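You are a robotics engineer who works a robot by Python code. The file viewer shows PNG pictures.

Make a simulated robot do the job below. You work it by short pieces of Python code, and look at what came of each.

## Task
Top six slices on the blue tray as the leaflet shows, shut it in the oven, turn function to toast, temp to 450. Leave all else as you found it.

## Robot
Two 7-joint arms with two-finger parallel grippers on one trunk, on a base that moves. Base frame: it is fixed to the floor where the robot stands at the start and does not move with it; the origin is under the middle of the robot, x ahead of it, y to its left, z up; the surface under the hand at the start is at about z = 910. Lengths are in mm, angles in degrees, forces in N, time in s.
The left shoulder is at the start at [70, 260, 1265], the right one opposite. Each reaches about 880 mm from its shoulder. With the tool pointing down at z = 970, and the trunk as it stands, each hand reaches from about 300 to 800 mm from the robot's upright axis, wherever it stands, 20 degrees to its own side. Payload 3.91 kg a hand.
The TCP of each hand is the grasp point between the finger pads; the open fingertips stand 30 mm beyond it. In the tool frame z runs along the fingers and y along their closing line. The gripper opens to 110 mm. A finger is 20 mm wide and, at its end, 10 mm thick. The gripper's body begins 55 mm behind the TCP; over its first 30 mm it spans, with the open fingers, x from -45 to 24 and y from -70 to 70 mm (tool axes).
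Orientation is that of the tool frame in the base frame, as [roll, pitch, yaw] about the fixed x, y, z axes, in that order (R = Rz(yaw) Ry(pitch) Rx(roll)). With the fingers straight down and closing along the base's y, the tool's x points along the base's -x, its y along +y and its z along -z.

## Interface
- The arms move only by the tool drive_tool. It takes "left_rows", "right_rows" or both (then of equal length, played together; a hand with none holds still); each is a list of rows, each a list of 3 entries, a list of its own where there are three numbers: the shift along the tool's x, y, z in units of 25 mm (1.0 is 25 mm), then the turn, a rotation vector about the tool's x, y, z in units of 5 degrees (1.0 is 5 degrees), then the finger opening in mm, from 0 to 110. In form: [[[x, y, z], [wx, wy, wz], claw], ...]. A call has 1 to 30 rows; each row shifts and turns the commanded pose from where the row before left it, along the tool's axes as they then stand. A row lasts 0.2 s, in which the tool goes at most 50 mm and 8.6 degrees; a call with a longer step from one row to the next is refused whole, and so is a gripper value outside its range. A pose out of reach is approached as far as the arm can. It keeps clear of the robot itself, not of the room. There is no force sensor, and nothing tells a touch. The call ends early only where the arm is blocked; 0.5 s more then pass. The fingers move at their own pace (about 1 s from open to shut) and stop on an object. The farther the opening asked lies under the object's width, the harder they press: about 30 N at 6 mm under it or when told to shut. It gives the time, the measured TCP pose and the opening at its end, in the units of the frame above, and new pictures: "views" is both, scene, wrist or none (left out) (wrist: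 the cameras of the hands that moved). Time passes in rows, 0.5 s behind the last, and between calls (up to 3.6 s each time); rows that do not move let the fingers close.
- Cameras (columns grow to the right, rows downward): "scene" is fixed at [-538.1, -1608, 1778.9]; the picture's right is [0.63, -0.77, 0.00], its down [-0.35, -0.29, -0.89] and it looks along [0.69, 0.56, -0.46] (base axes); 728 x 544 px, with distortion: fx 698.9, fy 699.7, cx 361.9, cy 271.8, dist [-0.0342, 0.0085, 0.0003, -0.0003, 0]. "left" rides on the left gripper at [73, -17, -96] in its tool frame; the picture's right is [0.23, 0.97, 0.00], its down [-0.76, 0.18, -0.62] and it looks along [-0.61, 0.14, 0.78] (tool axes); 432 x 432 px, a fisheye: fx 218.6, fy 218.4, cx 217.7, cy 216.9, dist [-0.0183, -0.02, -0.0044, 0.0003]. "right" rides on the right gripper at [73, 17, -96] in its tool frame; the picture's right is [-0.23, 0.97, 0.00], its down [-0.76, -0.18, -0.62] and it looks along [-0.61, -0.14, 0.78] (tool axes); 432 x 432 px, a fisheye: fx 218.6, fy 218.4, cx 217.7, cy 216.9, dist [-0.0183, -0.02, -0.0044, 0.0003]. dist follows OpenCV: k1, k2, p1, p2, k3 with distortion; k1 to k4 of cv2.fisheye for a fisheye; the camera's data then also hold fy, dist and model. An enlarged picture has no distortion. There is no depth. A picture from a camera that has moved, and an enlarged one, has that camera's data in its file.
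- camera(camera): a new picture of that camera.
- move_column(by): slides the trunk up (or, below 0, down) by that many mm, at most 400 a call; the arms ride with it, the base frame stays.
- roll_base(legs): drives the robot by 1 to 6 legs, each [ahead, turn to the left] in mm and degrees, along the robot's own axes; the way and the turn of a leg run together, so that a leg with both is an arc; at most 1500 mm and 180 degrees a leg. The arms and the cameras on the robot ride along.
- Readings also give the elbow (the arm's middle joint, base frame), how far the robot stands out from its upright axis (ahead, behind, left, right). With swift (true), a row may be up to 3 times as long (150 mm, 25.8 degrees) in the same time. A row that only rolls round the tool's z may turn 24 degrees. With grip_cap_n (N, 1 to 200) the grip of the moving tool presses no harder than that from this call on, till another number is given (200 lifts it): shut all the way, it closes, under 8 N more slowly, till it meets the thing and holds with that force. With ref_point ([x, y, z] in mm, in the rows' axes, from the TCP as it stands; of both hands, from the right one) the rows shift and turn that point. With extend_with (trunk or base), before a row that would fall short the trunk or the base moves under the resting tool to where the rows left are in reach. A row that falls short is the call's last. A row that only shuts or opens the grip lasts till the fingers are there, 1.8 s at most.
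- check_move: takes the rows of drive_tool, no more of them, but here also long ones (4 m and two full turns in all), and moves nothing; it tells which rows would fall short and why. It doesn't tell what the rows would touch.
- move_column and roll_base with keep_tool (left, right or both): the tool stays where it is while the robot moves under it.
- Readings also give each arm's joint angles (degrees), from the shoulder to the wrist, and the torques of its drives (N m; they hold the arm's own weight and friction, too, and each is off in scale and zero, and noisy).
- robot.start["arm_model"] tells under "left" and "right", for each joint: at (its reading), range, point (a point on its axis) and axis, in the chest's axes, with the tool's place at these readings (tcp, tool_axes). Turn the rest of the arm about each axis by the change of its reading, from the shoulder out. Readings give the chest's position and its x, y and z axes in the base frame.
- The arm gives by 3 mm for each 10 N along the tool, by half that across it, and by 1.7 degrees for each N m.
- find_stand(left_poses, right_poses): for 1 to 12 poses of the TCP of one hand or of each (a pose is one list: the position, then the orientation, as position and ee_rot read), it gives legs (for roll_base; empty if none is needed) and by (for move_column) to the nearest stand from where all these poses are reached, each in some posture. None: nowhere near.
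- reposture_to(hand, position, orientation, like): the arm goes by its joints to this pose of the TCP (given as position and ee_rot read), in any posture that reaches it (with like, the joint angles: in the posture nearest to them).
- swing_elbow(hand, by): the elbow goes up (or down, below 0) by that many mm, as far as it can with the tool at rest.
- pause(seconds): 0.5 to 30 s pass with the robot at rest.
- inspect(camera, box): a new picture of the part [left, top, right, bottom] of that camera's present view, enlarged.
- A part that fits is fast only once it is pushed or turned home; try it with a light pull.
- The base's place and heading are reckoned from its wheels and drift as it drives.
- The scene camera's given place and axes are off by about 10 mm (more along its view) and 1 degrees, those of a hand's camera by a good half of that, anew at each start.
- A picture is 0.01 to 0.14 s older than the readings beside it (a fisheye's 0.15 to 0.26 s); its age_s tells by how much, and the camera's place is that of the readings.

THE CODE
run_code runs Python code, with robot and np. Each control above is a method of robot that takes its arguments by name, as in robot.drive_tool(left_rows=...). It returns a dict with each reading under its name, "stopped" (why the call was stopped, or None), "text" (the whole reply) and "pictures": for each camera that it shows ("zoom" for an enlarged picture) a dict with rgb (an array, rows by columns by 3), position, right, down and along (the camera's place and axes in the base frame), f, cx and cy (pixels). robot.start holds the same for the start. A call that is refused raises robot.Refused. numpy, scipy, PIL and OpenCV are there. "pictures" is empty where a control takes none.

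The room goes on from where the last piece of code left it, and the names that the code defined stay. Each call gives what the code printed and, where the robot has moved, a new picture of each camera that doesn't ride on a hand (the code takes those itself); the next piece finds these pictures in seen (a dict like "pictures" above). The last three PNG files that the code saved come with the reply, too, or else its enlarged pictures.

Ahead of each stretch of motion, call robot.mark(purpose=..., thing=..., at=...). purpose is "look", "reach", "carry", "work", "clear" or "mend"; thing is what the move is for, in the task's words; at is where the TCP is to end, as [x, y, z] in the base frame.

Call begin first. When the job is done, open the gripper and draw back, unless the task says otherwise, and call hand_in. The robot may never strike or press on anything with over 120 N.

Request:
begin()

```text
The code runs in /workdir/runs/start0.
time: 0.0
left_position: [315.8, -29.7, 1415.9]
left_ee_rot: [180.0, 0.0, -180.0]
left_grip_width: 109.7
left_joint angles: [169.6, -2.4, -114.4, 93.5, -40.7, 76.9, -154.6]
left_joint torques: [8.05, 9.03, 1.53, -10.1, 0.02, -0.09, -0.03]
left_elbow: [150.7, 216.8, 1630.5]
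right_position: [311.6, -424.2, 1309.3]
right_ee_rot: [180.0, 0.1, -180.0]
right_grip_width: 110.1
right_joint angles: [6.6, 138.8, 18.8, 124.0, -75.1, 53.0, 137.2]
right_joint torques: [5.81, 10.7, 4.64, -4.75, -0.14, -0.01, -0.01]
right_elbow: [69.4, -503.5, 1560.8]
trunk travel left (down, up): [-775.0, 165.0]
robot x, y, heading: [0.4, 2.1, 0.0]
stands out: [367.0, 284.0, 323.0, 584.0]
chest position: [1.0, -0.8, 1264.6]
chest axes: [[1.0, 0.0, -0.0001], [0.0, 1.0, 0.0002], [0.0001, -0.0002, 1.0]]
at 0 s; pictures: scene
```

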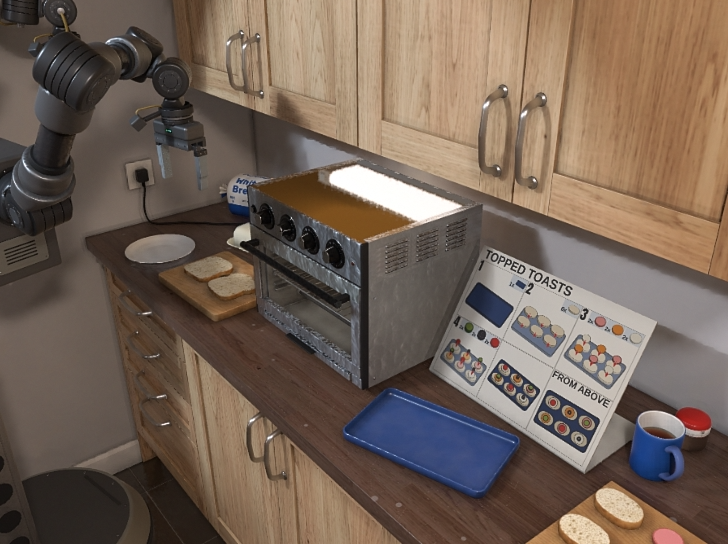

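```python
import numpy as np, cv2
from PIL import Image
print(robot.start.keys())
print(robot.start['arm_model'])
def save(p,name,s=1):
    im=Image.fromarray(p['rgb'].astype(np.uint8))
    if s!=1: im=im.resize((int(im.width*s),int(im.height*s)),Image.LANCZOS)
    im.save(name)
r=robot.inspect(camera='scene',box=[425,240,665,480])
print({k:(v if k!='rgb' else v.shape) for k,v in r['pictures']['zoom'].items()})
save(r['pictures']['zoom'],'leaf.png')
rl=robot.camera(camera='left'); rr=robot.camera(camera='right')
save(rl['pictures']['left'],'l.png',2); save(rr['pictures']['right'],'r.png',2)
print({k:(v if k!='rgb' else v.shape) for k,v in rr['pictures']['right'].items()})
```

```text
dict_keys(['stopped', 'text', 'time', 'left_position', 'left_ee_rot', 'left_grip_width', 'left_joint angles', 'left_joint torques', 'left_elbow', 'right_position', 'right_ee_rot', 'right_grip_width', 'right_joint angles', 'right_joint torques', 'right_elbow', 'trunk travel left (down, up)', 'robot x, y, heading', 'stands out', 'chest position', 'chest axes', 'pictures', 'arm_model'])
{'left': {'at': [169.6, -2.39, -114.35, 93.49, -40.75, 76.93, -154.62], 'range': [[-66.0, 170.0], [-23.0, 147.0], [-147.0, 147.0], [2.0, 144.0], [-84.0, 84.0], [-115.0, 115.0], [-172.0, 172.0]], 'point': [[69.9, 188.1, 0.0], [69.9, 260.4, 0.0], [90.4, 255.7, 111.6], [150.5, 216.5, 368.4], [246.7, 3.2, 358.9], [314.9, -29.1, 341.4], [314.9, -29.1, 286.4]], 'axis': [[0.0, -1.0, 0.0002], [-0.9836, 0.0, 0.1805], [-0.1804, 0.0415, -0.9827], [0.8991, 0.412, -0.1476], [-0.2043, 0.0968, -0.9741], [0.4286, 0.9035, -0.0001], [0.0, 0.0002, 1.0]], 'slides': [False, False, False, False, False, False, False], 'tcp': [314.9, -29.2, 151.4], 'tool_axes': [[-1.0, -0.0001, 0.0], [-0.0001, 1.0, -0.0002], [0.0, -0.0002, -1.0]]}, 'right':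 {'at': [6.56, 138.79, 18.77, 124.01, -75.12, 52.98, 137.16], 'range': [[-66.0, 170.0], [-23.0, 147.0], [-147.0, 147.0], [2.0, 144.0], [-84.0, 84.0], [-115.0, 115.0], [-172.0, 172.0]], 'point': [[69.9, -187.5, 0.1], [69.9, -259.9, 0.1], [60.1, -334.7, 85.0], [65.8, -501.6, 292.9], [266.9, -382.3, 281.9], [312.3, -424.3, 235.2], [312.3, -424.3, 180.2]], 'axis': [[0.0, -1.0, 0.0002], [-0.9935, 0.0, -0.1142], [-0.0859, -0.6587, 0.7475], [-0.391, 0.7124, 0.5828], [0.4413, -0.4106, 0.7979], [0.6802, 0.733, 0.001], [0.0001, 0.0013, -1.0]], 'slides': [False, False, False, False, False, False, False], 'tcp': [312.3, -424.1, 45.2], 'tool_axes': [[-1.0, 0.0003, -0.0001], [0.0003, 1.0, 0.0013], [0.0001, 0.0013, -1.0]]}}
{'position': array([ -538.1, -1608. ,  1778.9]), 'right': array([ 0.6343, -0.7731,  0.    ]), 'down': array([-0.3533, -0.2898, -0.8895]), 'along': array([ 0.6877,  0.5642, -0.457 ]), 'f': 1568.4, 'cx': -50.2, 'cy': 71.8, 'age_s': 0.065, 'rgb': (543, 728, 3)}
{'position': array([ 240.2, -407.9, 1404.3]), 'right': array([0.2277, 0.9737, 0.0021]), 'down': array([ 0.7622, -0.1796,  0.6219]), 'along': array([ 0.6059, -0.1402, -0.783 ]), 'f': 218.6, 'cx': 217.7, 'cy': 216.9, 'fy': 218.4, 'dist': array([-0.0183, -0.02  , -0.0044,  0.0003]), 'model': 'fisheye', 'age_s': 0.237, 'rgb': (432, 432, 3)}
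at 0 s; pictures: leaf.png, l.png, r.png
```

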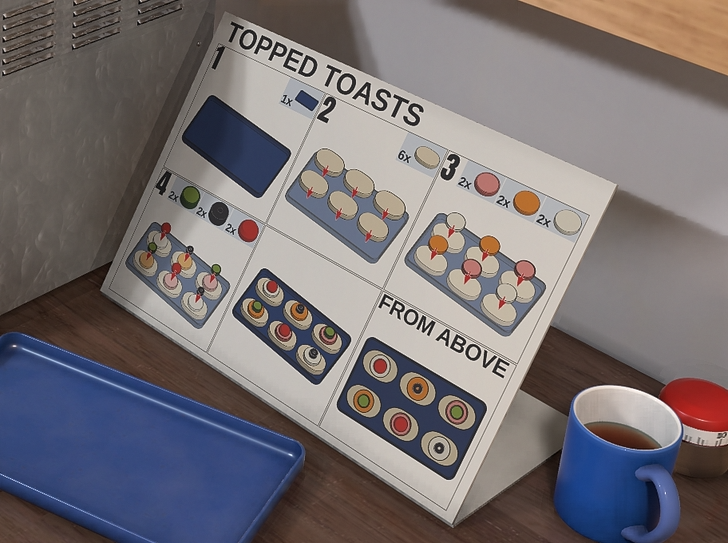

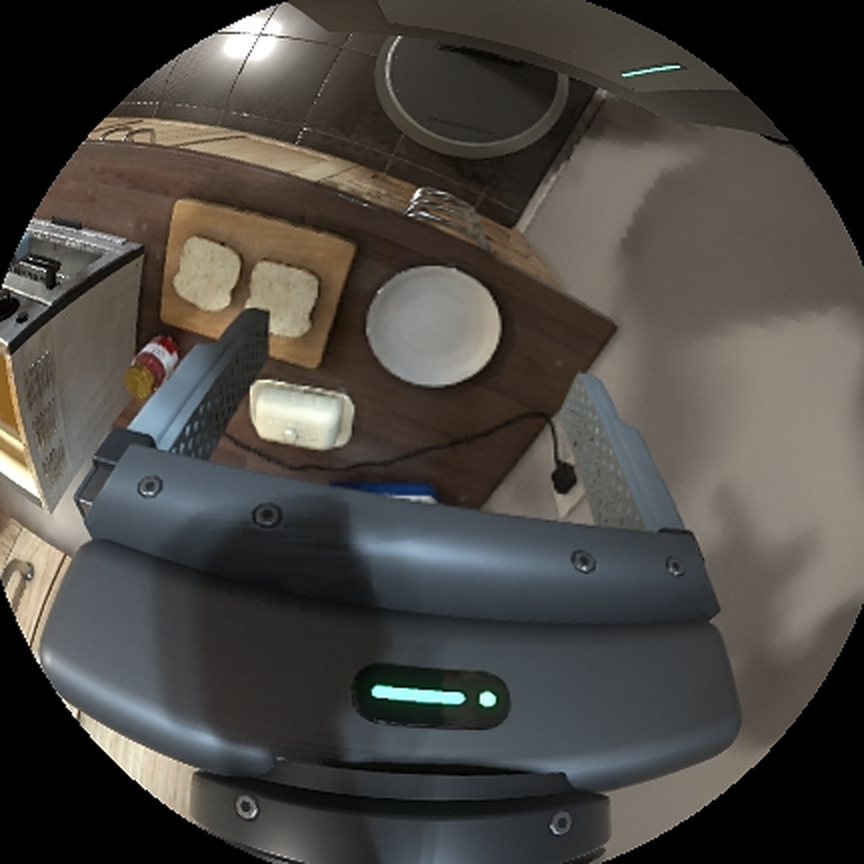

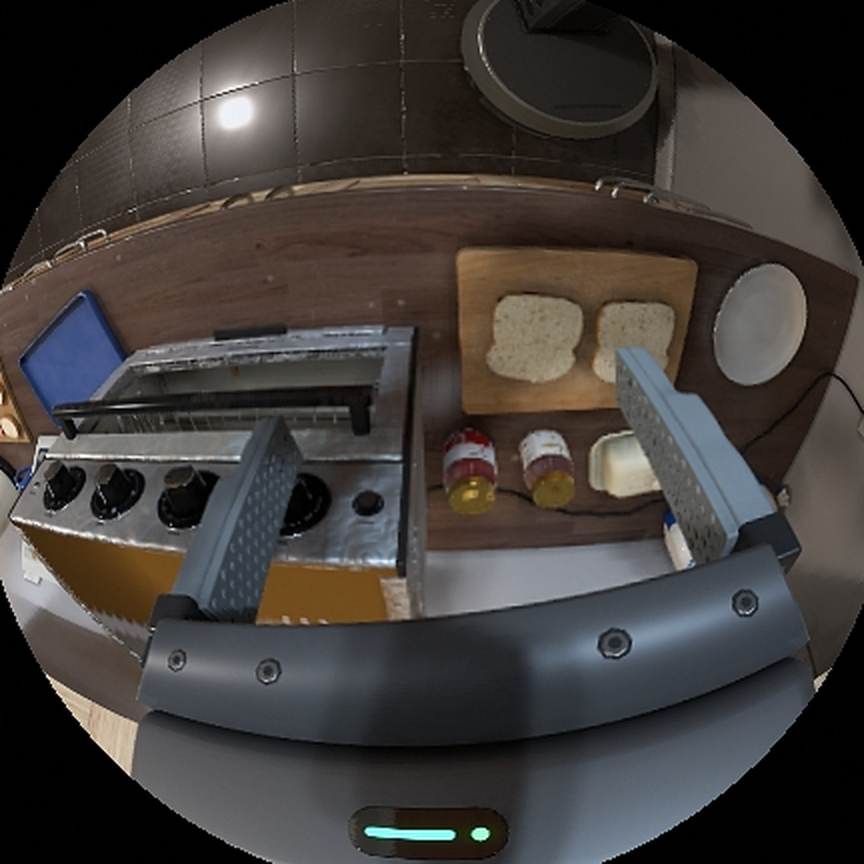

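```python
def zoom(cam,box,name=None):
    r=robot.inspect(camera=cam,box=box)
    p=r['pictures']['zoom']
    if name: save(p,name)
    return p
z1=zoom('scene',[520,360,620,460],'a.png')
z2=zoom('scene',[545,295,655,400],'b.png')
z3=zoom('scene',[435,305,555,415],'c.png')
```

```text
at 0 s; pictures: a.png, b.png, c.png
```

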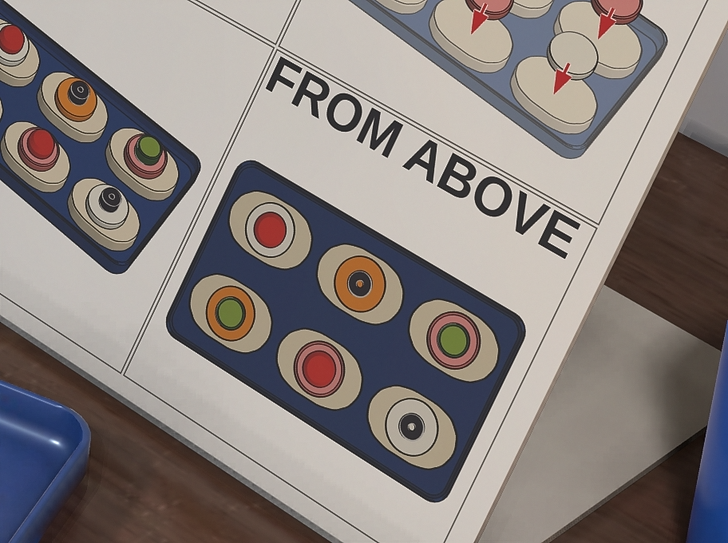

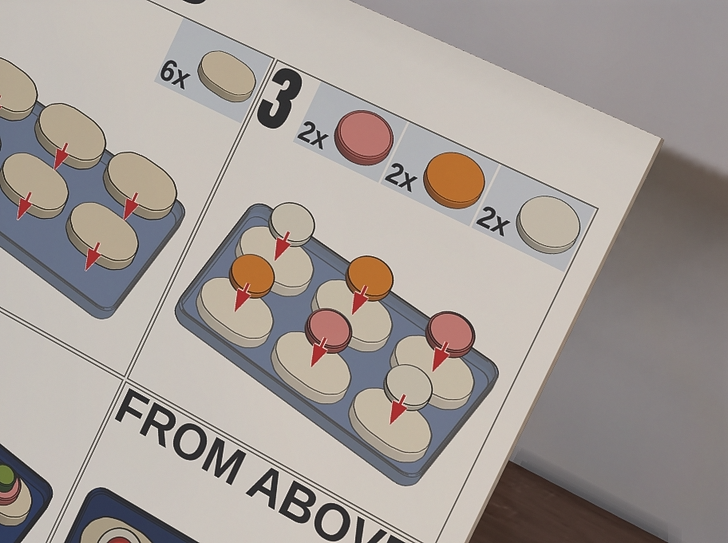

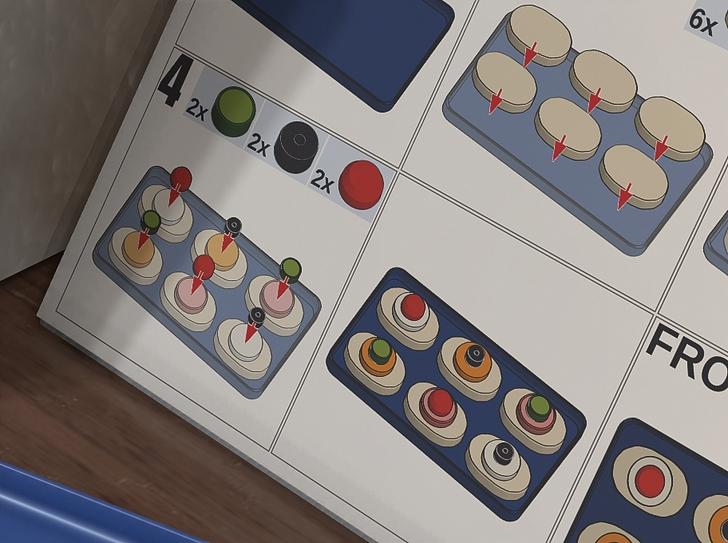

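```python
z4=zoom('scene',[230,180,390,300],'a.png')
z5=zoom('scene',[510,430,728,544],'b.png')
z6=zoom('scene',[220,160,500,400],'c.png')
```

```text
at 0 s; pictures: a.png, b.png, c.png
```

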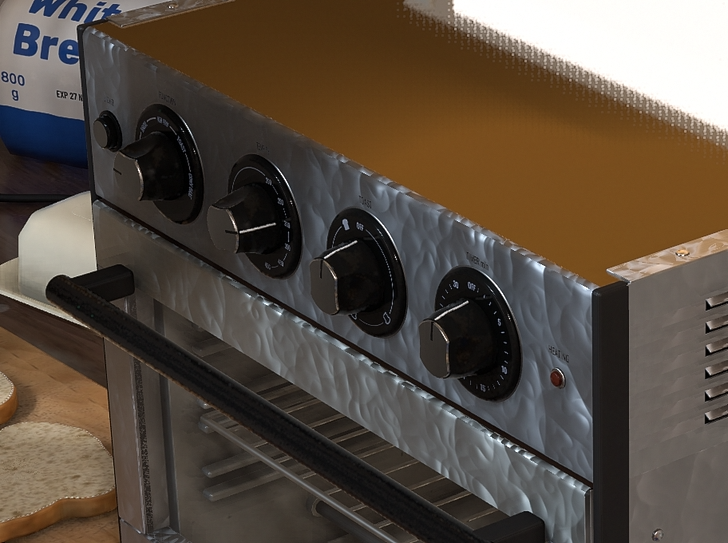

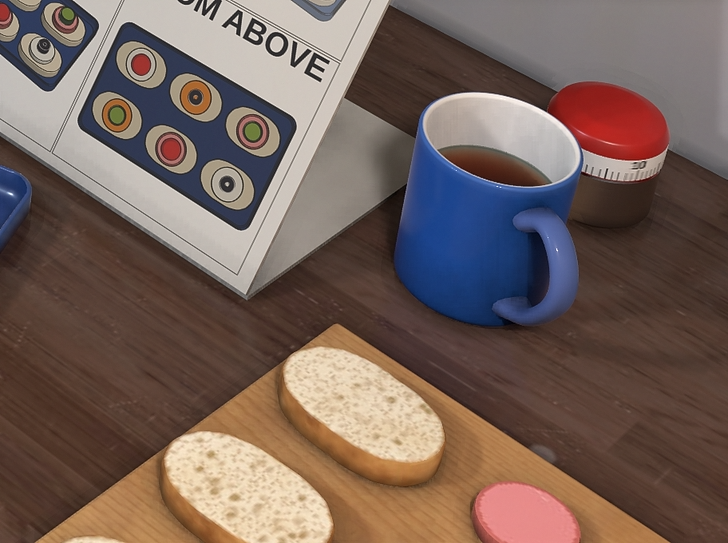

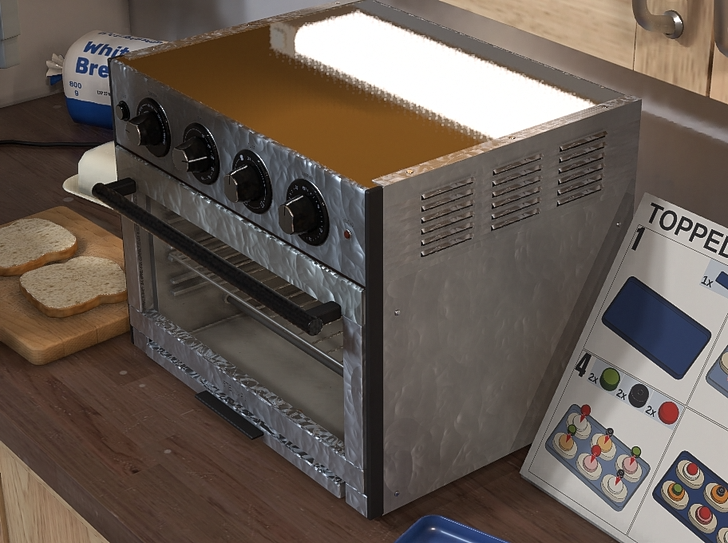

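```python
from scipy.spatial.transform import Rotation as Rot
def ray(p,u,v):
    f=p['f']; fy=p.get('fy',f)
    K=np.array([[f,0,p['cx']],[0,fy,p['cy']],[0,0,1.]])
    pt=np.array([[[u,v]]],float)
    if p.get('model')=='fisheye':
        x=(u-p['cx'])/f; y=(v-p['cy'])/fy; td=np.hypot(x,y); k=p['dist']; t=td
        for _ in range(30):
            t=td/(1+k[0]*t**2+k[1]*t**4+k[2]*t**6+k[3]*t**8)
        s=np.sin(t)/max(td,1e-9)
        d=np.array([x*s,y*s,np.cos(t)])
    elif 'dist' in p:
        q=cv2.undistortPoints(pt,K,np.array(p['dist'],float))[0,0]; d=np.array([q[0],q[1],1])
    else:
        d=np.array([(u-p['cx'])/f,(v-p['cy'])/fy,1])
    d=d[0]*np.array(p['right'])+d[1]*np.array(p['down'])+d[2]*np.array(p['along'])
    return np.array(p['position'],float),d/np.linalg.norm(d)
def onz(p,u,v,z=910):
    o,d=ray(p,u,v); return o+d*(z-o[2])/d[2]
def onplane(p,u,v,p0,n):
    o,d=ray(p,u,v); return o+d*np.dot(np.array(p0)-o,n)/np.dot(d,n)
def proj(p,X):
    X=np.atleast_2d(np.array(X,float))-np.array(p['position'])
    c=np.stack([X@p['right'],X@p['down'],X@p['along']],1)
    f=p['f']; fy=p.get('fy',f)
    if p.get('model')=='fisheye':
        r=np.hypot(c[:,0],c[:,1]); t=np.arctan2(r,c[:,2]); k=p['dist']
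        td=t*(1+k[0]*t**2+k[1]*t**4+k[2]*t**6+k[3]*t**8)
        x=c[:,0]/np.maximum(r,1e-9)*td; y=c[:,1]/np.maximum(r,1e-9)*td
    else:
        x=c[:,0]/c[:,2]; y=c[:,1]/c[:,2]
        if 'dist' in p:
            k=p['dist']; r2=x*x+y*y; g=1+k[0]*r2+k[1]*r2**2+k[4]*r2**3
            x,y=x*g+2*k[2]*x*y+k[3]*(r2+2*x*x), y*g+k[2]*(r2+2*y*y)+2*k[3]*x*y
    return np.stack([x*f+p['cx'],y*fy+p['cy']],1)
def tri(*obs):
    A=np.zeros((3,3)); b=np.zeros(3); R=[]
    for p,u,v in obs:
        o,d=ray(p,u,v); M=np.eye(3)-np.outer(d,d); A+=M; b+=M@o; R.append((o,M))
    X=np.linalg.solve(A,b)
    return X,[round(float(np.linalg.norm(M@(X-o))),1) for o,M in R]
def ortho(p,x0,x1,y0,y1,z,res=1.0,name=None,grid=50):
    # image: up = +x, left = +y
    xs=np.arange(x1,x0,-res); ys=np.arange(y1,y0,-res)
    Y,X=np.meshgrid(ys,xs)
    P=np.stack([X.ravel(),Y.ravel(),np.full(X.size,z)],1)
    uv=proj(p,P).astype(np.float32)
    im=cv2.remap(p['rgb'].astype(np.uint8),uv[:,0].reshape(X.shape),uv[:,1].reshape(X.shape),cv2.INTER_CUBIC)
    im=np.ascontiguousarray(im)
    if grid:
        for x in np.arange(np.ceil(x0/grid)*grid,x1,grid):
            r=int((x1-x)/res); cv2.line(im,(0,r),(8,r),(0,255,0),1); cv2.putText(im,str(int(x)),(10,r+4),0,0.38,(0,255,0),1)
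            for y in np.arange(np.ceil(y0/grid)*grid,y1,grid):
                cv2.circle(im,(int((y1-y)/res),r),1,(0,255,0),-1)
        for y in np.arange(np.ceil(y0/grid)*grid,y1,grid):
            c=int((y1-y)/res); cv2.putText(im,str(int(y)),(c-18,12),0,0.35,(0,255,0),1)
    if name: Image.fromarray(im).save(name)
    return im
np.set_printoptions(precision=1,suppress=True)
S0=robot.start['pictures']['scene']; R0=rr['pictures']['right']; L0=rl['pictures']['left']
print({k:v for k,v in S0.items() if k!='rgb'})
ortho(S0,200,950,-1500,-400,910,1.0,'a.png')
ortho(R0,200,950,-1700,200,910,1.6,'b.png',100)
```

```text
{'position': array([ -538.1, -1608. ,  1778.9]), 'right': array([ 0.6, -0.8,  0. ]), 'down': array([-0.4, -0.3, -0.9]), 'along': array([ 0.7,  0.6, -0.5]), 'f': 698.9, 'cx': 361.9, 'cy': 271.8, 'fy': 699.7, 'dist': array([-0.,  0.,  0., -0.,  0.]), 'model': 'radial', 'age_s': 0.065}
at 0 s; pictures: a.png, b.png
```

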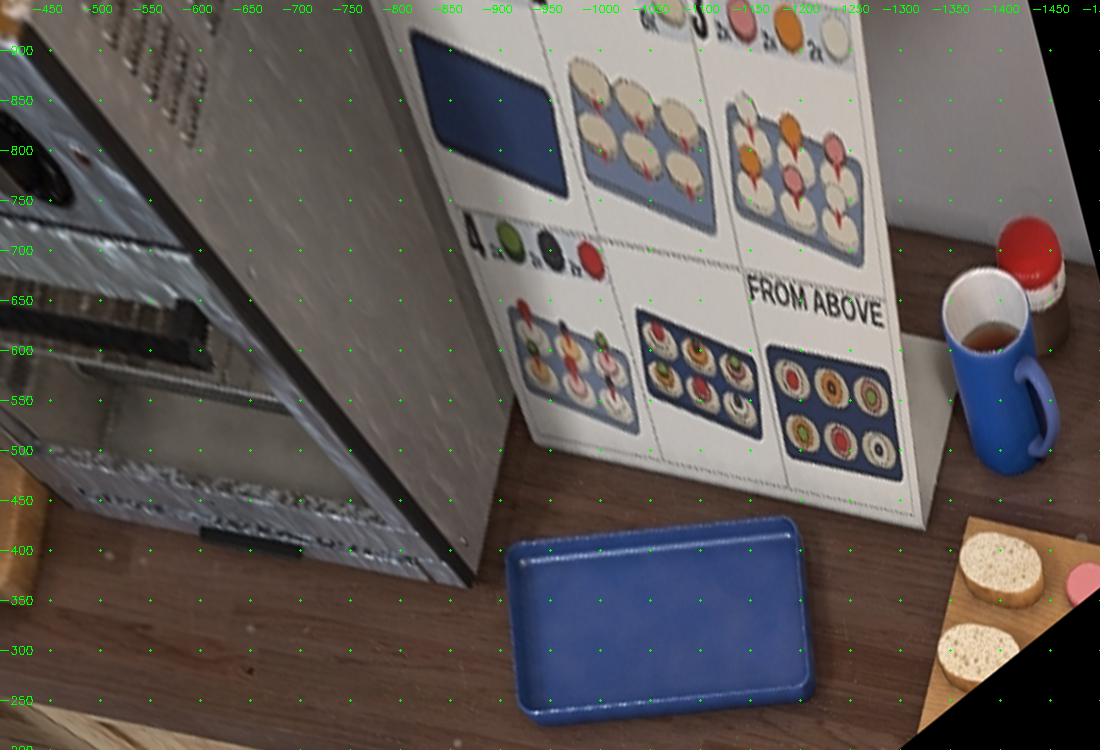

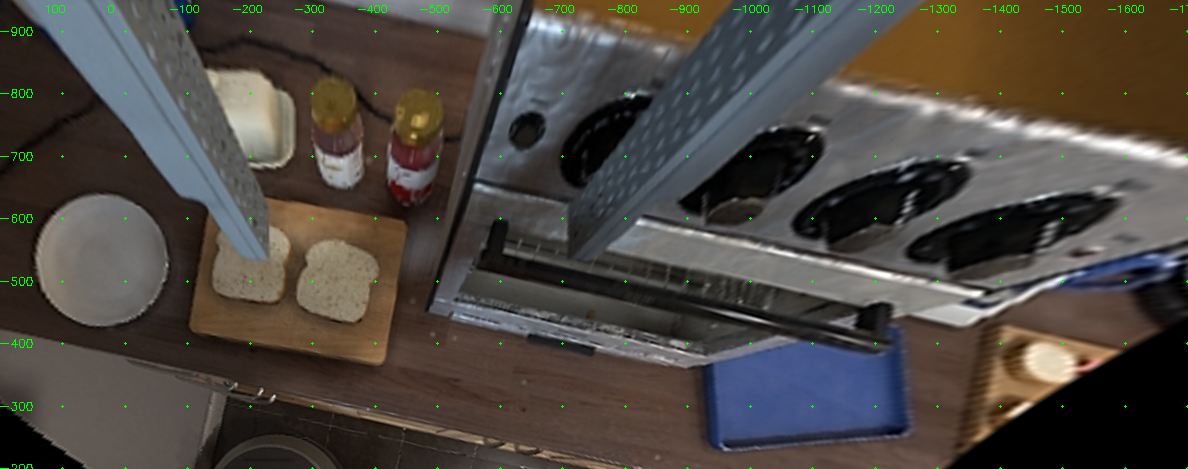

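```python
ortho(S0,-100,1100,-1600,400,910,1.6,'a.png',100)
ortho(R0,-300,900,-2200,400,910,2.0,'b.png',100)
z=zoom('right',[0,110,110,270],'c.png')
```

```text
at 0 s; pictures: a.png, b.png, c.png
```

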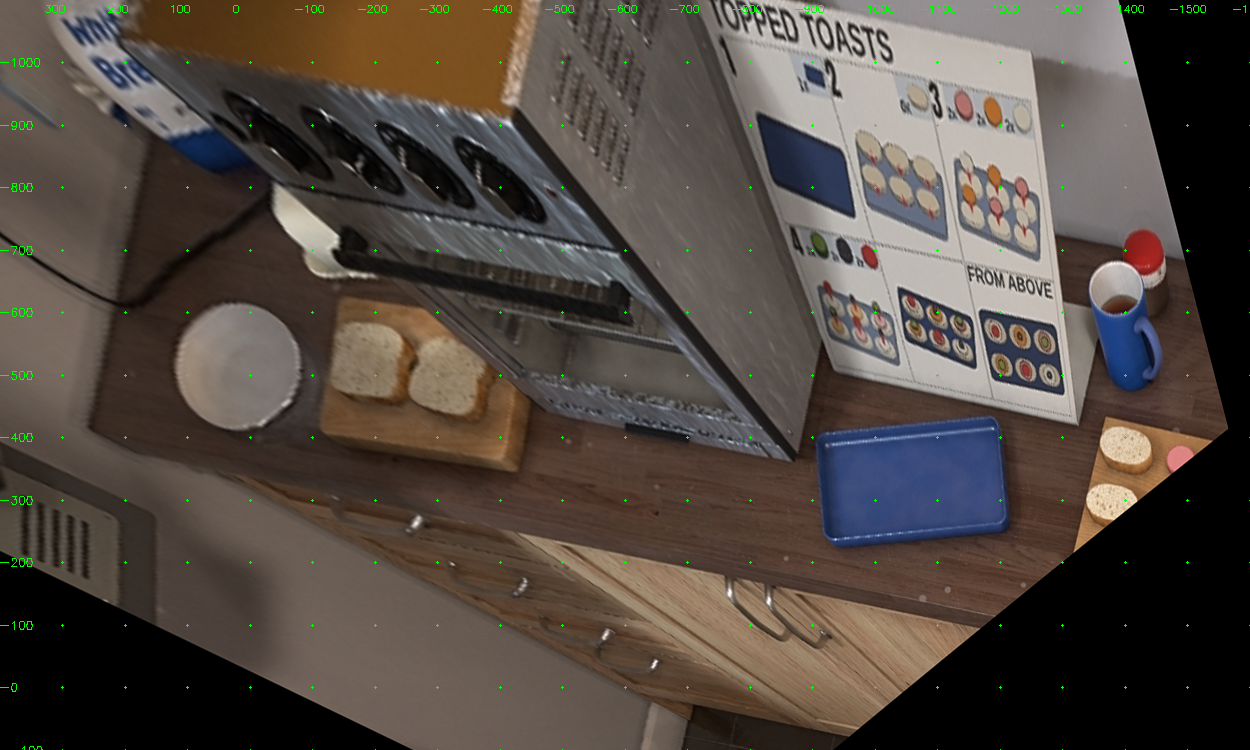

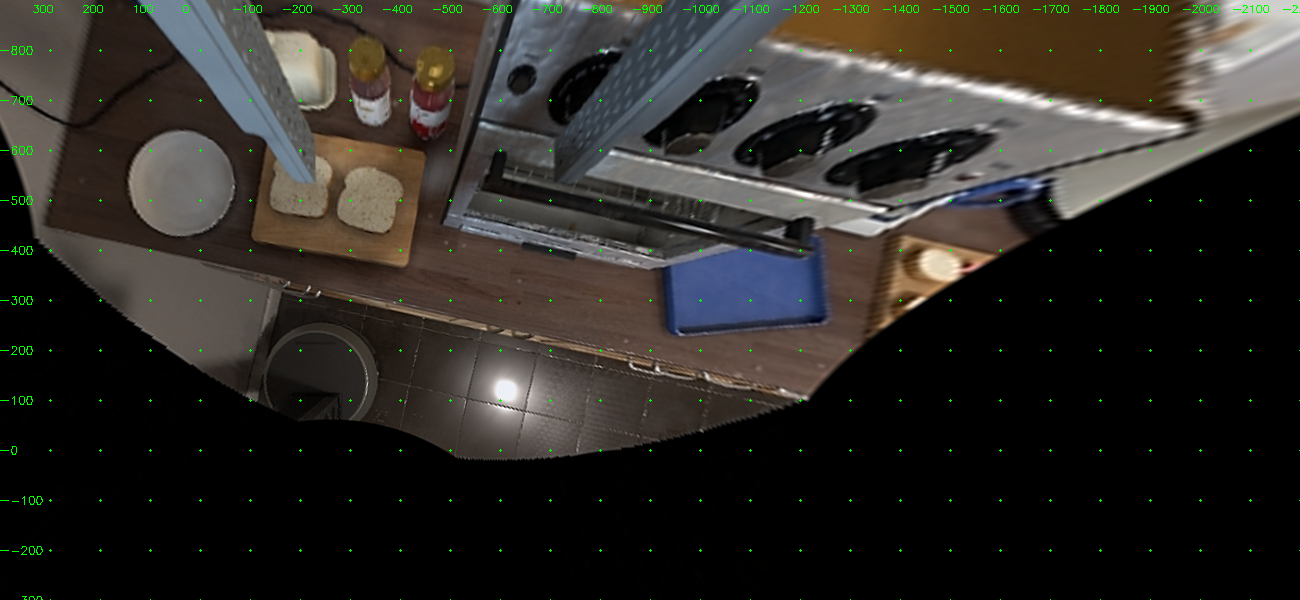

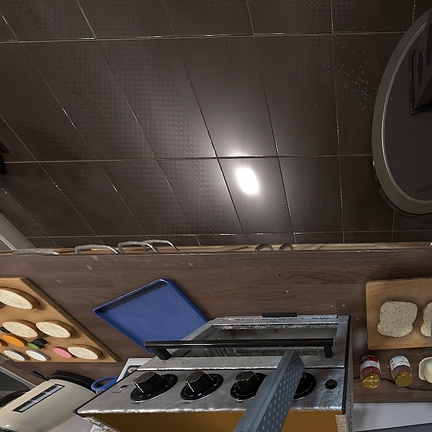

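```python
za=zoom('right',[0,170,45,235],'a.png')
zb=zoom('right',[0,40,140,200],'b.png')
zc=zoom('right',[60,0,330,120],'c.png')
for z in (za,zb,zc): print({k:(v if k!='rgb' else v.shape) for k,v in z.items()})
```

```text
{'position': array([ 240.2, -407.9, 1404.3]), 'right': array([0.2, 1. , 0. ]), 'down': array([ 0.8, -0.2,  0.6]), 'along': array([ 0.6, -0.1, -0.8]), 'f': 560.7, 'cx': 1019.3, 'cy': 285.0, 'age_s': 0.237, 'rgb': (432, 432, 3)}
{'position': array([ 240.2, -407.9, 1404.3]), 'right': array([0.2, 1. , 0. ]), 'down': array([ 0.8, -0.2,  0.6]), 'along': array([ 0.6, -0.1, -0.8]), 'f': 209.3, 'cx': 448.8, 'cy': 448.8, 'age_s': 0.237, 'rgb': (432, 432, 3)}
{'position': array([ 240.2, -407.9, 1404.3]), 'right': array([0.2, 1. , 0. ]), 'down': array([ 0.8, -0.2,  0.6]), 'along': array([ 0.6, -0.1, -0.8]), 'f': 100.7, 'cx': 215.8, 'cy': 215.8, 'age_s': 0.237, 'rgb': (432, 432, 3)}
at 0 s; pictures: a.png, b.png, c.png
```

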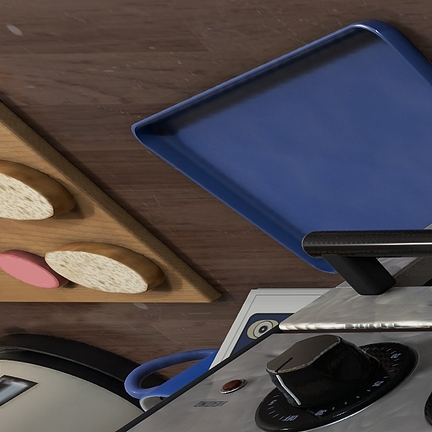

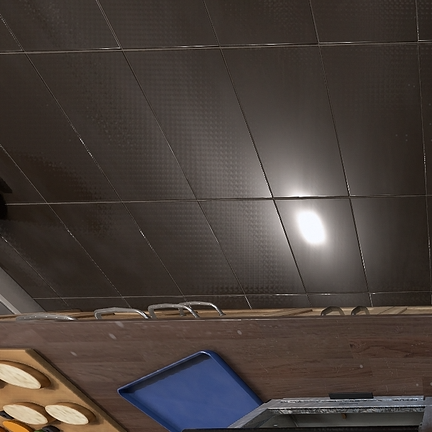

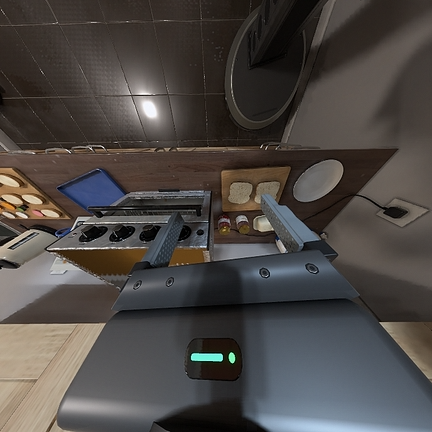

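```python
zd=zoom('right',[0,110,110,270])
print({k:(v if k!='rgb' else v.shape) for k,v in zd.items()})
ortho(zd,-100,700,-2100,-900,915,1.2,'a.png',100)
ortho(zd,-1200,600,-2600,200,0,3,'b.png',200)
ze=zoom('right',[0,180,30,215],'c.png');print({k:(v if k!='rgb' else v.shape) for k,v in ze.items()})
```

```text
{'position': array([ 240.2, -407.9, 1404.3]), 'right': array([0.2, 1. , 0. ]), 'down': array([ 0.8, -0.2,  0.6]), 'along': array([ 0.6, -0.1, -0.8]), 'f': 166.5, 'cx': 356.8, 'cy': 356.8, 'age_s': 0.237, 'rgb': (432, 432, 3)}
{'position': array([ 240.2, -407.9, 1404.3]), 'right': array([0.2, 1. , 0. ]), 'down': array([ 0.8, -0.2,  0.6]), 'along': array([ 0.6, -0.1, -0.8]), 'f': 764.0, 'cx': 1363.4, 'cy': 336.3, 'age_s': 0.237, 'rgb': (432, 432, 3)}
at 0 s; pictures: a.png, b.png, c.png
```

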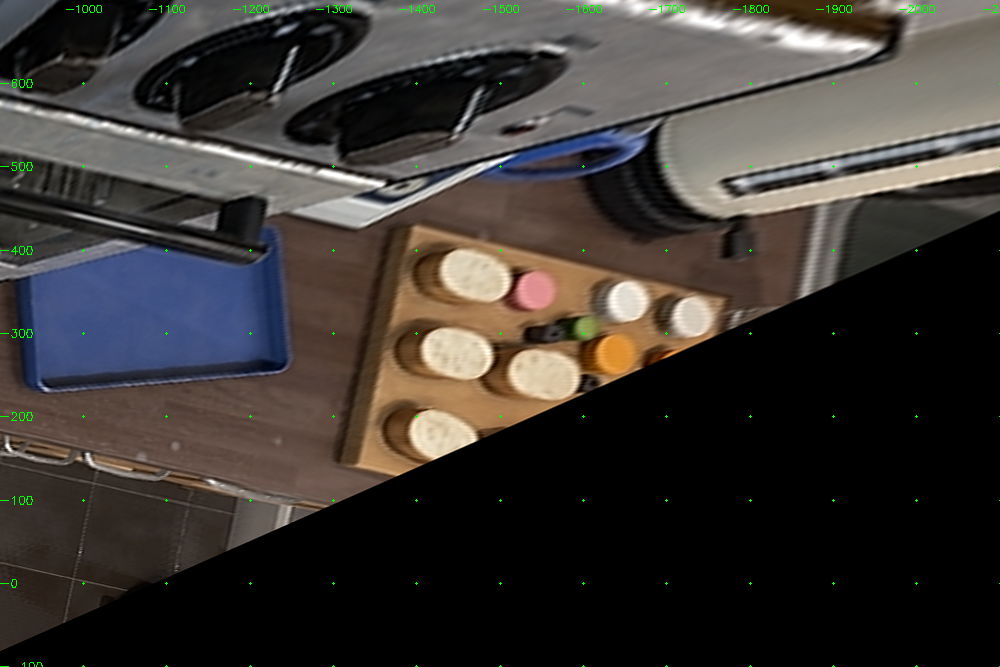

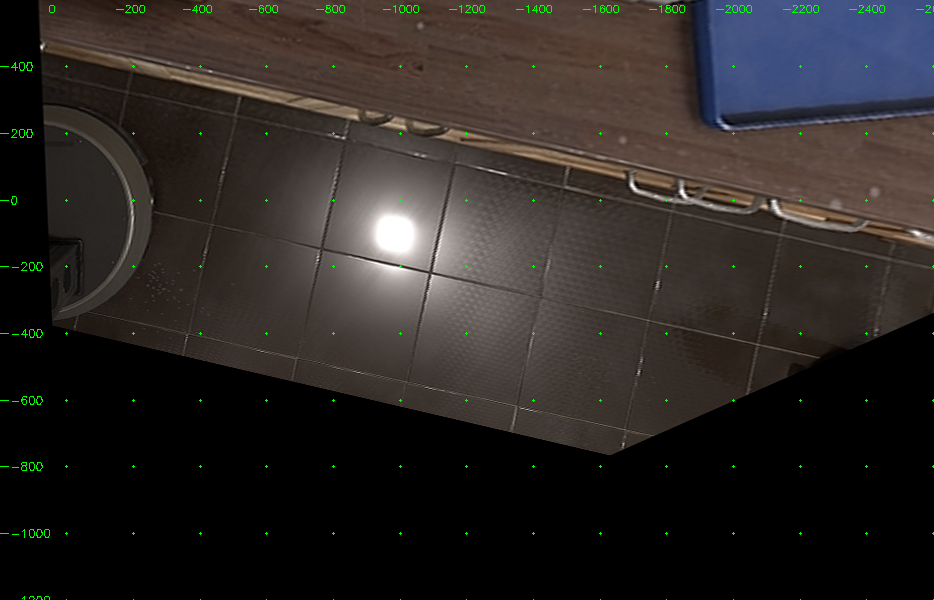

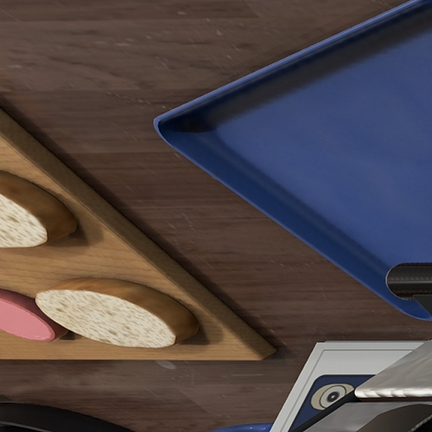

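```python
np.set_printoptions(precision=2,suppress=True)
e1=onz(S0,85,240); e2=onz(S0,398,541); print(e1,e2,np.degrees(np.arctan2((e1-e2)[0],(e1-e2)[1])))
th=np.radians(-12.4)
A=np.array([np.cos(th),np.sin(th),0]); B=np.array([-np.sin(th),np.cos(th),0]); Z=np.array([0,0,1.])
def ab(X): X=np.array(X,float); return np.array([X@A,X@B,X[2]])
def W(a,b,z): return a*A+b*B+z*Z
print(ab(e1),ab(e2))
for a in (600,630,660,690):
    print(a,ab(onplane(S0,200,92,a*A,A)),ab(onplane(S0,720,280,a*A,A)),ab(onplane(zc,30,323,a*A,A)))
# oven
print('oven br',ab(onz(z6,372,518)),'bl',ab(onz(z6,133,345)), 'back',ab(onz(z6,540,440)))
a0=ab(onz(z6,372,518))[0]
for n,(u,v) in dict(tr=(370,190),tl=(110,58),doortr=(362,290),doortl=(116,147),doorbr=(345,488),k1=(153,127),k2=(200,153),k3=(252,181),k4=(308,211)).items():
    print(n,ab(onplane(z6,u,v,a0*A,A)))
print(tri((z6,97,189),(R0,371/2,396/2)), ab(tri((z6,97,189),(R0,371/2,396/2))[0]))
print(ab(tri((z6,314,326),(R0,53/2,411/2))[0]))
```

```text
[403.8  239.62 910.  ] [   95.63 -1160.96   910.  ] 12.409112963505844
[342.92 320.74 910.  ] [  342.7  -1113.35   910.  ]
600 [ 600.    -30.64 1376.27] [  600.   -1379.5   1396.31] [ 600.   -708.75 1380.06]
630 [ 630.     33.   1360.79] [  630.   -1367.71  1381.6 ] [ 630.   -747.84 1377.45]
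660 [ 660.     96.65 1345.31] [  660.   -1355.93  1366.89] [ 660.   -786.92 1374.83]
690 [ 690.    160.3  1329.82] [  690.   -1344.14  1352.18] [ 690.   -826.01 1372.21]
oven br [ 543.2  -773.52  910.  ] bl [ 531.64 -371.61  910.  ] back [ 750.46 -776.57  910.  ]
tr [ 543.2  -770.32 1236.85]
tl [ 543.2  -349.55 1229.18]
doortr [ 543.2  -759.46 1139.51]
doortl [ 543.2  -347.34 1131.42]
doorbr [ 543.2  -733.37  920.52]
k1 [ 543.2  -425.99 1179.48]
k2 [ 543.2  -511.   1180.77]
k3 [ 543.2  -597.76 1182.88]
k4 [ 543.2  -683.54 1185.1 ]
(array([ 401.92, -494.97, 1120.81]), [8.4, 8.4]) [ 498.83 -397.11 1120.81]
[ 495.59 -762.26 1128.14]
at 0 s; pictures: none, as the robot has not moved
```

```python
from scipy.optimize import least_squares
AM=robot.start['arm_model']
def fk(side,q,full=False):
    m=AM[side]; R=np.eye(3); t=np.zeros(3); pts=[]; axs=[]
    for i in range(7):
        p=np.array(m['point'][i]); ax=np.array(m['axis'][i]); ax=ax/np.linalg.norm(ax)
        pts.append(R@p+t); axs.append(R@ax)
        an=np.radians(q[i]-m['at'][i]); K=np.array([[0,-ax[2],ax[1]],[ax[2],0,-ax[0]],[-ax[1],ax[0],0]])
        Ri=np.eye(3)+np.sin(an)*K+(1-np.cos(an))*K@K
        t=R@(p-Ri@p)+t; R=R@Ri
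    P=R@np.array(m['tcp'])+t; Rt=R@np.array(m['tool_axes']).T
    return (P,Rt,np.array(pts),np.array(axs)) if full else (P,Rt)
def ik(side,P,Rt,q0,iters=120,center=0.02):
    rg=np.array(AM[side]['range']); q=np.array(q0,float); mid=rg.mean(1); half=(rg[:,1]-rg[:,0])/2
    for it in range(iters):
        p,R,pts,axs=fk(side,q,True)
        e=np.r_[(P-p)/300,Rot.from_matrix(Rt@R.T).as_rotvec()]
        J=np.vstack([np.cross(axs,p-pts).T/300,axs.T])
        Jp=J.T@np.linalg.inv(J@J.T+1e-3*np.eye(6))
        dq=np.degrees(Jp@e)
        if it<iters-20:
            u=(q-mid)/half
            dq+=(np.eye(7)-np.linalg.pinv(J)@J)@(-u**5*center*300)
        m=np.abs(dq).max()
        if m>12: dq*=12/m
        q=np.clip(q+dq,rg[:,0]+1,rg[:,1]-1)
    p,R,pts,axs=fk(side,q,True)
    err=np.linalg.norm(P-p)+np.degrees(np.linalg.norm(Rot.from_matrix(Rt@R.T).as_rotvec()))*3
    return q,err,np.minimum(q-rg[:,0],rg[:,1]-q).min(),pts[3]
def Rz(d): return Rot.from_euler('z',d,degrees=True).as_matrix()
RD=np.diag([-1.,1,-1])
def Rdown(yaw):  # yaw relative to the counter frame
    return Rz(yaw-12.4)@RD
def tochest(stand,P,R):
    a,b,h,z=stand; c=W(a,b,z); Rc=Rz(h-12.4)
    return Rc.T@(P-c),Rc.T@R
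q0r=np.array(robot.start['right_joint angles']); q0l=np.array(robot.start['left_joint angles'])
pts=[(590,-900),(500,-870),(500,-1060),(590,-1080),(660,-1320),(470,-1310),(670,-1620),(470,-1620)]
for stand in [(0,-1100,0,1265),(0,-1080,20,1200),(0,-1080,25,1265),(0,-1100,25,1130)]:
  print(stand)
  for yaw in (90,-90,0):
    out=[]
    for a,b in pts:
        P,R=tochest(stand,W(a,b,945),Rdown(yaw))
        q,e,m,el=ik('right',P,R,q0r+np.array([0,0,0,0,0,0,0]))
        out.append((round(e),round(m)))
    print(yaw,out,q)
```

```text
(0, -1100, 0, 1265)
90 [(639, 1), (643, 1), (412, 1), (432, 1), (265, 1), (116, 1), (194, 1), (0, 9)] [-57.04 130.48  14.23  97.74 -38.9   14.73  40.8 ]
-90 [(765, 1), (783, 1), (614, 1), (608, 1), (473, 1), (426, 1), (340, 1), (216, 1)] [-65.   117.08  55.89  96.21 -71.06   1.97 171.  ]
0 [(602, 1), (580, 1), (385, 1), (420, 1), (265, 1), (113, 1), (195, 1), (0, 8)] [-58.05 128.52  18.03  97.39 -42.53  13.87 129.32]
(0, -1080, 20, 1200)
90 [(361, 1), (377, 1), (133, 1), (127, 1), (0, 8), (0, 8), (0, 13), (0, 31)] [  8.77 116.13 -45.72 106.97 -49.03  15.21  29.89]
-90 [(604, 1), (626, 1), (476, 1), (455, 1), (341, 1), (296, 1), (95, 1), (106, 1)] [ 68.81 102.33 -72.52 103.17 -83.     2.9  171.  ]
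0 [(346, 1), (363, 1), (179, 1), (135, 1), (0, 6), (29, 1), (0, 11), (0, 31)] [ 12.41 114.53 -46.06 106.64 -52.77  14.38 118.84]
(0, -1080, 25, 1265)
90 [(335, 1), (359, 1), (132, 1), (114, 1), (0, 6), (0, 8), (0, 9), (0, 36)] [ 24.37 111.37 -69.08 104.56 -44.21   9.18  26.53]
-90 [(621, 1), (643, 1), (516, 1), (500, 1), (357, 1), (286, 1), (123, 1), (93, 1)] [ 106.04  110.18 -108.85   99.71  -83.     -6.84  171.  ]
0 [(338, 1), (371, 1), (203, 1), (154, 1), (0, 3), (19, 1), (0, 8), (0, 36)] [ 30.46 110.54 -71.63 104.22 -48.02   8.31 115.29]
(0, -1100, 25, 1130)
90 [(306, 1), (325, 1), (71, 1), (56, 1), (0, 12), (0, 2), (0, 23), (0, 21)] [ 21.83 126.21 -53.72 111.85 -52.98  21.49  30.59]
-90 [(561, 1), (580, 1), (425, 1), (401, 1), (289, 1), (317, 1), (68, 1), (127, 1)] [ 55.96 113.34 -56.39 109.52 -83.    11.44 171.  ]
0 [(286, 1), (308, 1), (142, 1), (82, 1), (0, 15), (39, 1), (0, 25), (0, 22)] [ 23.95 125.24 -53.46 111.65 -55.62  20.99 120.  ]
at 0 s; pictures: none, as the robot has not moved
```

```python
import time
rng=np.random.default_rng(0)
def gik(side,P,R,n=14):
    rg=np.array(AM[side]['range']); sols=[]
    for i in range(n):
        q,e,m,el=ik(side,P,R,rng.uniform(rg[:,0],rg[:,1]),iters=70)
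        if e<1.5: sols.append((m,q,el))
    sols.sort(key=lambda s:-s[0]); out=[]
    for s in sols:
        if all(np.abs(s[1]-o[1]).max()>25 for o in out): out.append(s)
    return out
np.set_printoptions(precision=0,suppress=True)
t=time.time()
stand=(0,-1080,25,1200)
for yaw in (90,-90):
  for a,b in [(590,-900),(500,-870),(500,-1060),(470,-1310),(670,-1620),(470,-1620)]:
    P,R=tochest(stand,W(a,b,945),Rdown(yaw))
    s=gik('right',P,R)
    print(yaw,a,b,P,[(round(m),q,el) for m,q,el in s[:3]])
print(time.time()-t)
```

```text
90 590 -900 [ 611.  -86. -255.] [(15, array([ 103.,    3., -118.,   68.,  -69.,   22.,   91.]), array([ 443., -250.,   71.]))]
90 500 -870 [ 542.  -21. -255.] [(17, array([ 105.,   -1., -115.,   82.,  -67.,   18.,  109.]), array([ 438., -225.,   85.]))]
90 500 -1060 [ 462. -193. -255.] [(16, array([ 108.,   27., -115.,  118.,  -68.,    6.,  113.]), array([ 407., -408.,   93.])), (5, array([ 123.,   16., -142.,  119.,  -40.,   10.,  118.]), array([ 393., -346.,  181.]))]
90 470 -1310 [ 329. -407. -255.] [(4, array([-37., 130.,   9., 140., -45.,  -3.,  90.]), array([ 243., -547.,  179.])), (4, array([119.,  -5., 125., 140.,  48.,  -2.,  80.]), array([ 410., -254.,  170.])), (3, array([ 113.,   71., -117.,  141.,  -81.,    1.,   93.]), array([ 214., -608.,   47.]))]
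90 670 -1620 [ 379. -773. -255.] [(27, array([114.,  44., 120.,  61.,  54.,  36.,  93.]), array([ 309., -541.,   88.])), (18, array([-48., 114.,   7.,  60., -58.,  35.,  16.]), array([ 205., -605.,   82.])), (15, array([-51., 131., -40.,  69.,  11.,  45.,  63.]), array([ 266., -558.,  129.]))]
90 470 -1620 [ 198. -688. -255.] [(30, array([120.,  38., 101., 107.,  54.,  14.,  58.]), array([ 313., -519.,  134.])), (23, array([  7., 124., -61., 109., -32.,  18.,  32.]), array([  63., -590.,  187.])), (12, array([ 54., 112., -71., 105., -72.,   9.,  21.]), array([ -19., -621.,   77.]))]
-90 590 -900 [ 611.  -86. -255.] [(18, array([ 104.,    2., -121.,   69.,  -66.,   24.,  -87.]), array([ 441., -247.,   78.]))]
-90 500 -870 [ 542.  -21. -255.] [(17, array([ 105.,   -1., -115.,   83.,  -67.,   18.,  -71.]), array([ 438., -224.,   87.]))]
-90 500 -1060 [ 462. -193. -255.] [(16, array([ 108.,   27., -115.,  118.,  -68.,    6.,  -66.]), array([ 407., -407.,   95.]))]
-90 470 -1310 [ 329. -407. -255.] [(4, array([-36., 133.,   5., 140., -40.,  -3., -90.]), array([ 250., -533.,  193.])), (4, array([ 117.,   -6.,  122.,  140.,   52.,   -2., -100.]), array([ 416., -245.,  156.])), (4, array([-45., 117.,  31., 140., -65.,  -1., -88.]), array([ 221., -590.,  112.]))]
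-90 670 -1620 [ 379. -773. -255.] [(23, array([117.,  44., 124.,  63.,  47.,  39., -92.]), array([ 303., -543.,   99.])), (22, array([ -44.,  122.,  -18.,   67.,  -31.,   43., -144.]), array([ 224., -587.,  117.]))]
-90 470 -1620 [ 198. -688. -255.] [(27, array([ 118.,   38.,  100.,  107.,   57.,   13., -122.]), array([ 319., -517.,  127.])), (13, array([ -26.,  134.,  -67.,  109.,    9.,   20., -136.]), array([ 188., -551.,  213.])), (11, array([  55.,  112.,  -72.,  105.,  -73.,    8., -159.]), array([ -20., -621.,   75.]))]
13.533987998962402
at 0 s; pictures: none, as the robot has not moved
```

```python
def track(side,q,P1,R1,step=60):
    P0,R0_=fk(side,q); rv=Rot.from_matrix(R1@R0_.T).as_rotvec()
    n=int(max(np.linalg.norm(P1-P0)/step,np.degrees(np.linalg.norm(rv))/15))+1
    worst=999; emax=0; tot=0
    for i in range(1,n+1):
        qn,e,m,el=ik(side,P0+(P1-P0)*i/n,Rot.from_rotvec(rv*i/n).as_matrix()@R0_,q,iters=28)
        tot+=np.abs(qn-q).max(); q=qn; worst=min(worst,m); emax=max(emax,e)
    return q,emax,worst,tot
T=[(590,-900),(500,-870),(500,-1060),(660,-1320),(470,-1310),(670,-1620),(470,-1620)]
t=time.time()
for stand in [(0,-1040,0,1265),(0,-1060,10,1265),(0,-1060,10,1150),(0,-1060,10,1400),(-30,-1090,15,1200)]:
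    P,R=tochest(stand,W(560,-1250,1000),Rdown(90))
    print(stand)
    for m,q,el in gik('right',P,R,20):
        out=[]
        for a,b in T:
            qq,e,w,tot=track('right',q,*tochest(stand,W(a,b,945),Rdown(90)))
            out.append((round(e),round(w),round(tot)))
        print('  ',q,el,out)
print(time.time()-t)
```

```text
(0, -1040, 0, 1265)
   [ 104.   24. -116.   93.  -69.   12.   68.] [ 420. -387.   76.] [(162, 1, 80), (124, 1, 62), (0, 16, 25), (0, 16, 39), (0, 16, 21), (206, 1, 131), (0, 11, 58)]
(0, -1060, 10, 1265)
   [ 107.   36. -118.  104.  -69.    9.   76.] [ 382. -462.   78.] [(26, 1, 75), (0, 3, 63), (0, 15, 27), (0, 15, 32), (0, 14, 19), (0, 1, 102), (0, 6, 64)]
(0, -1060, 10, 1150)
   [ 123.   35. -121.  105.  -73.   23.   77.] [ 353. -454.  163.] [(5, 1, 69), (0, 3, 60), (0, 13, 28), (0, 11, 29), (0, 11, 23), (93, 1, 100), (94, 1, 64)]
(0, -1060, 10, 1400)
   [  86.   35. -112.   94.  -66.   -5.   68.] [ 394. -455.  -34.] [(89, 1, 107), (59, 1, 76), (0, 17, 26), (0, 20, 39), (0, 19, 15), (115, 1, 134), (0, 19, 57)]
(-30, -1090, 15, 1200)
   [ 116.   38. -120.  103.  -72.   17.   77.] [ 362. -469.  123.] [(18, 1, 78), (0, 3, 64), (0, 13, 27), (0, 12, 30), (0, 11, 23), (20, 1, 97), (63, 1, 63)]
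   [-58. 146.  47. 104. -61.  20.  80.] [ 357. -453.  157.] [(449, 1, 32), (451, 1, 44), (207, 1, 31), (27, 1, 27), (0, 4, 22), (26, 1, 65), (0, 7, 60)]
19.40850067138672
at 0 s; pictures: none, as the robot has not moved
```

```python
zt=zoom('scene',[335,380,530,505],'a.png')
zo=zoom('scene',[245,245,375,390],'b.png')
zf=zoom('right',[20,140,230,290],'c.png')
```

```text
at 0 s; pictures: a.png, b.png, c.png
```

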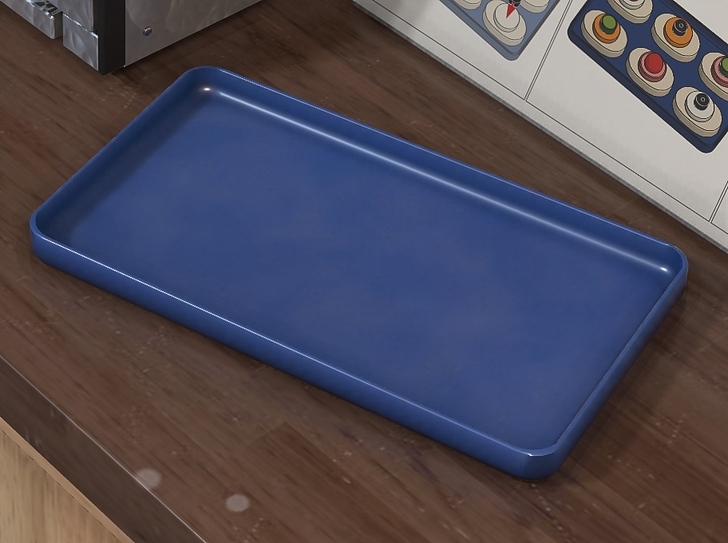

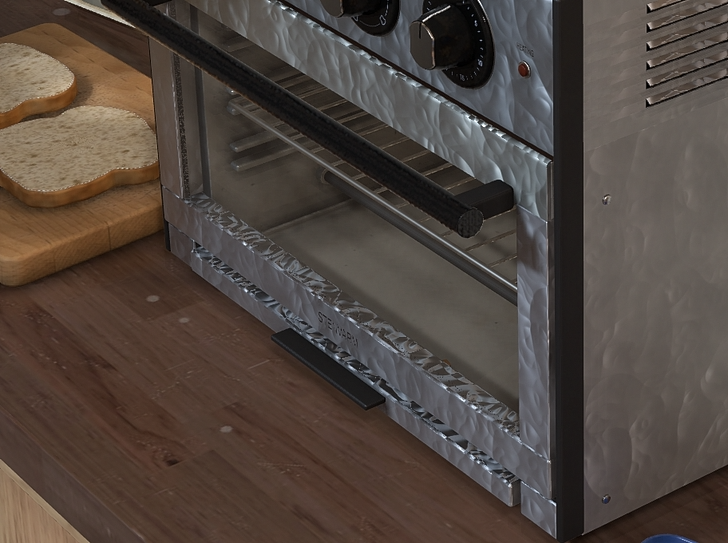

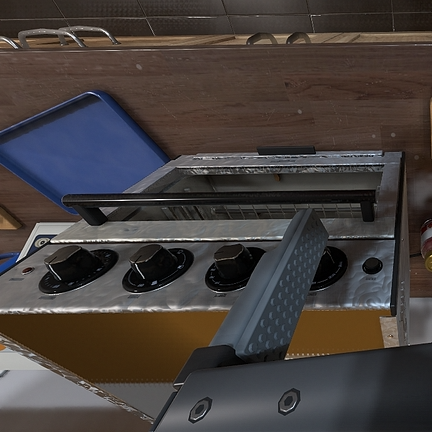

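```python
np.set_printoptions(precision=1,suppress=True)
robot.mark(purpose='reach',thing='slices on the board',at=W(403,-1372,1309).round().tolist())
r=robot.roll_base(legs=[[0,-103.7],[1065,0],[0,109.3]])
print(r['text'])
last=r
R1=robot.camera(camera='right')['pictures']['right']; L1=robot.camera(camera='left')['pictures']['left']
save(R1,'a.png',2); save(L1,'b.png',2)
```

```text
time: 14.3
left_position: [31.5, -1029.7, 1415.6]
left_ee_rot: [-180.0, 0.0, -175.1]
left_grip_width: 109.7
left_joint angles: [169.6, -2.3, -114.3, 93.6, -40.7, 76.9, -154.6]
left_joint torques: [7.85, 8.41, 1.69, -10.17, 0.01, -0.05, -0.04]
left_elbow: [-155.4, -795.8, 1634.5]
right_position: [62.7, -1423.6, 1310.1]
right_ee_rot: [180.0, 0.0, -175.1]
right_grip_width: 110.1
right_joint angles: [6.5, 138.9, 18.8, 124.0, -75.1, 53.0, 137.2]
right_joint torques: [6.27, 10.37, 4.28, -4.76, -0.22, 0.06, -0.05]
right_elbow: [-177.0, -1524.0, 1556.8]
trunk travel left (down, up): [-775.0, 165.0]
robot x, y, heading: [-287.7, -1025.3, 4.9]
stands out: [367.0, 284.0, 323.0, 583.0]
chest position: [-285.4, -1027.2, 1264.7]
chest axes: [[0.9964, 0.0852, -0.0004], [-0.0852, 0.9964, 0.0], [0.0004, 0.0001, 1.0]]
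at 14 s; pictures: scene, a.png, b.png
```

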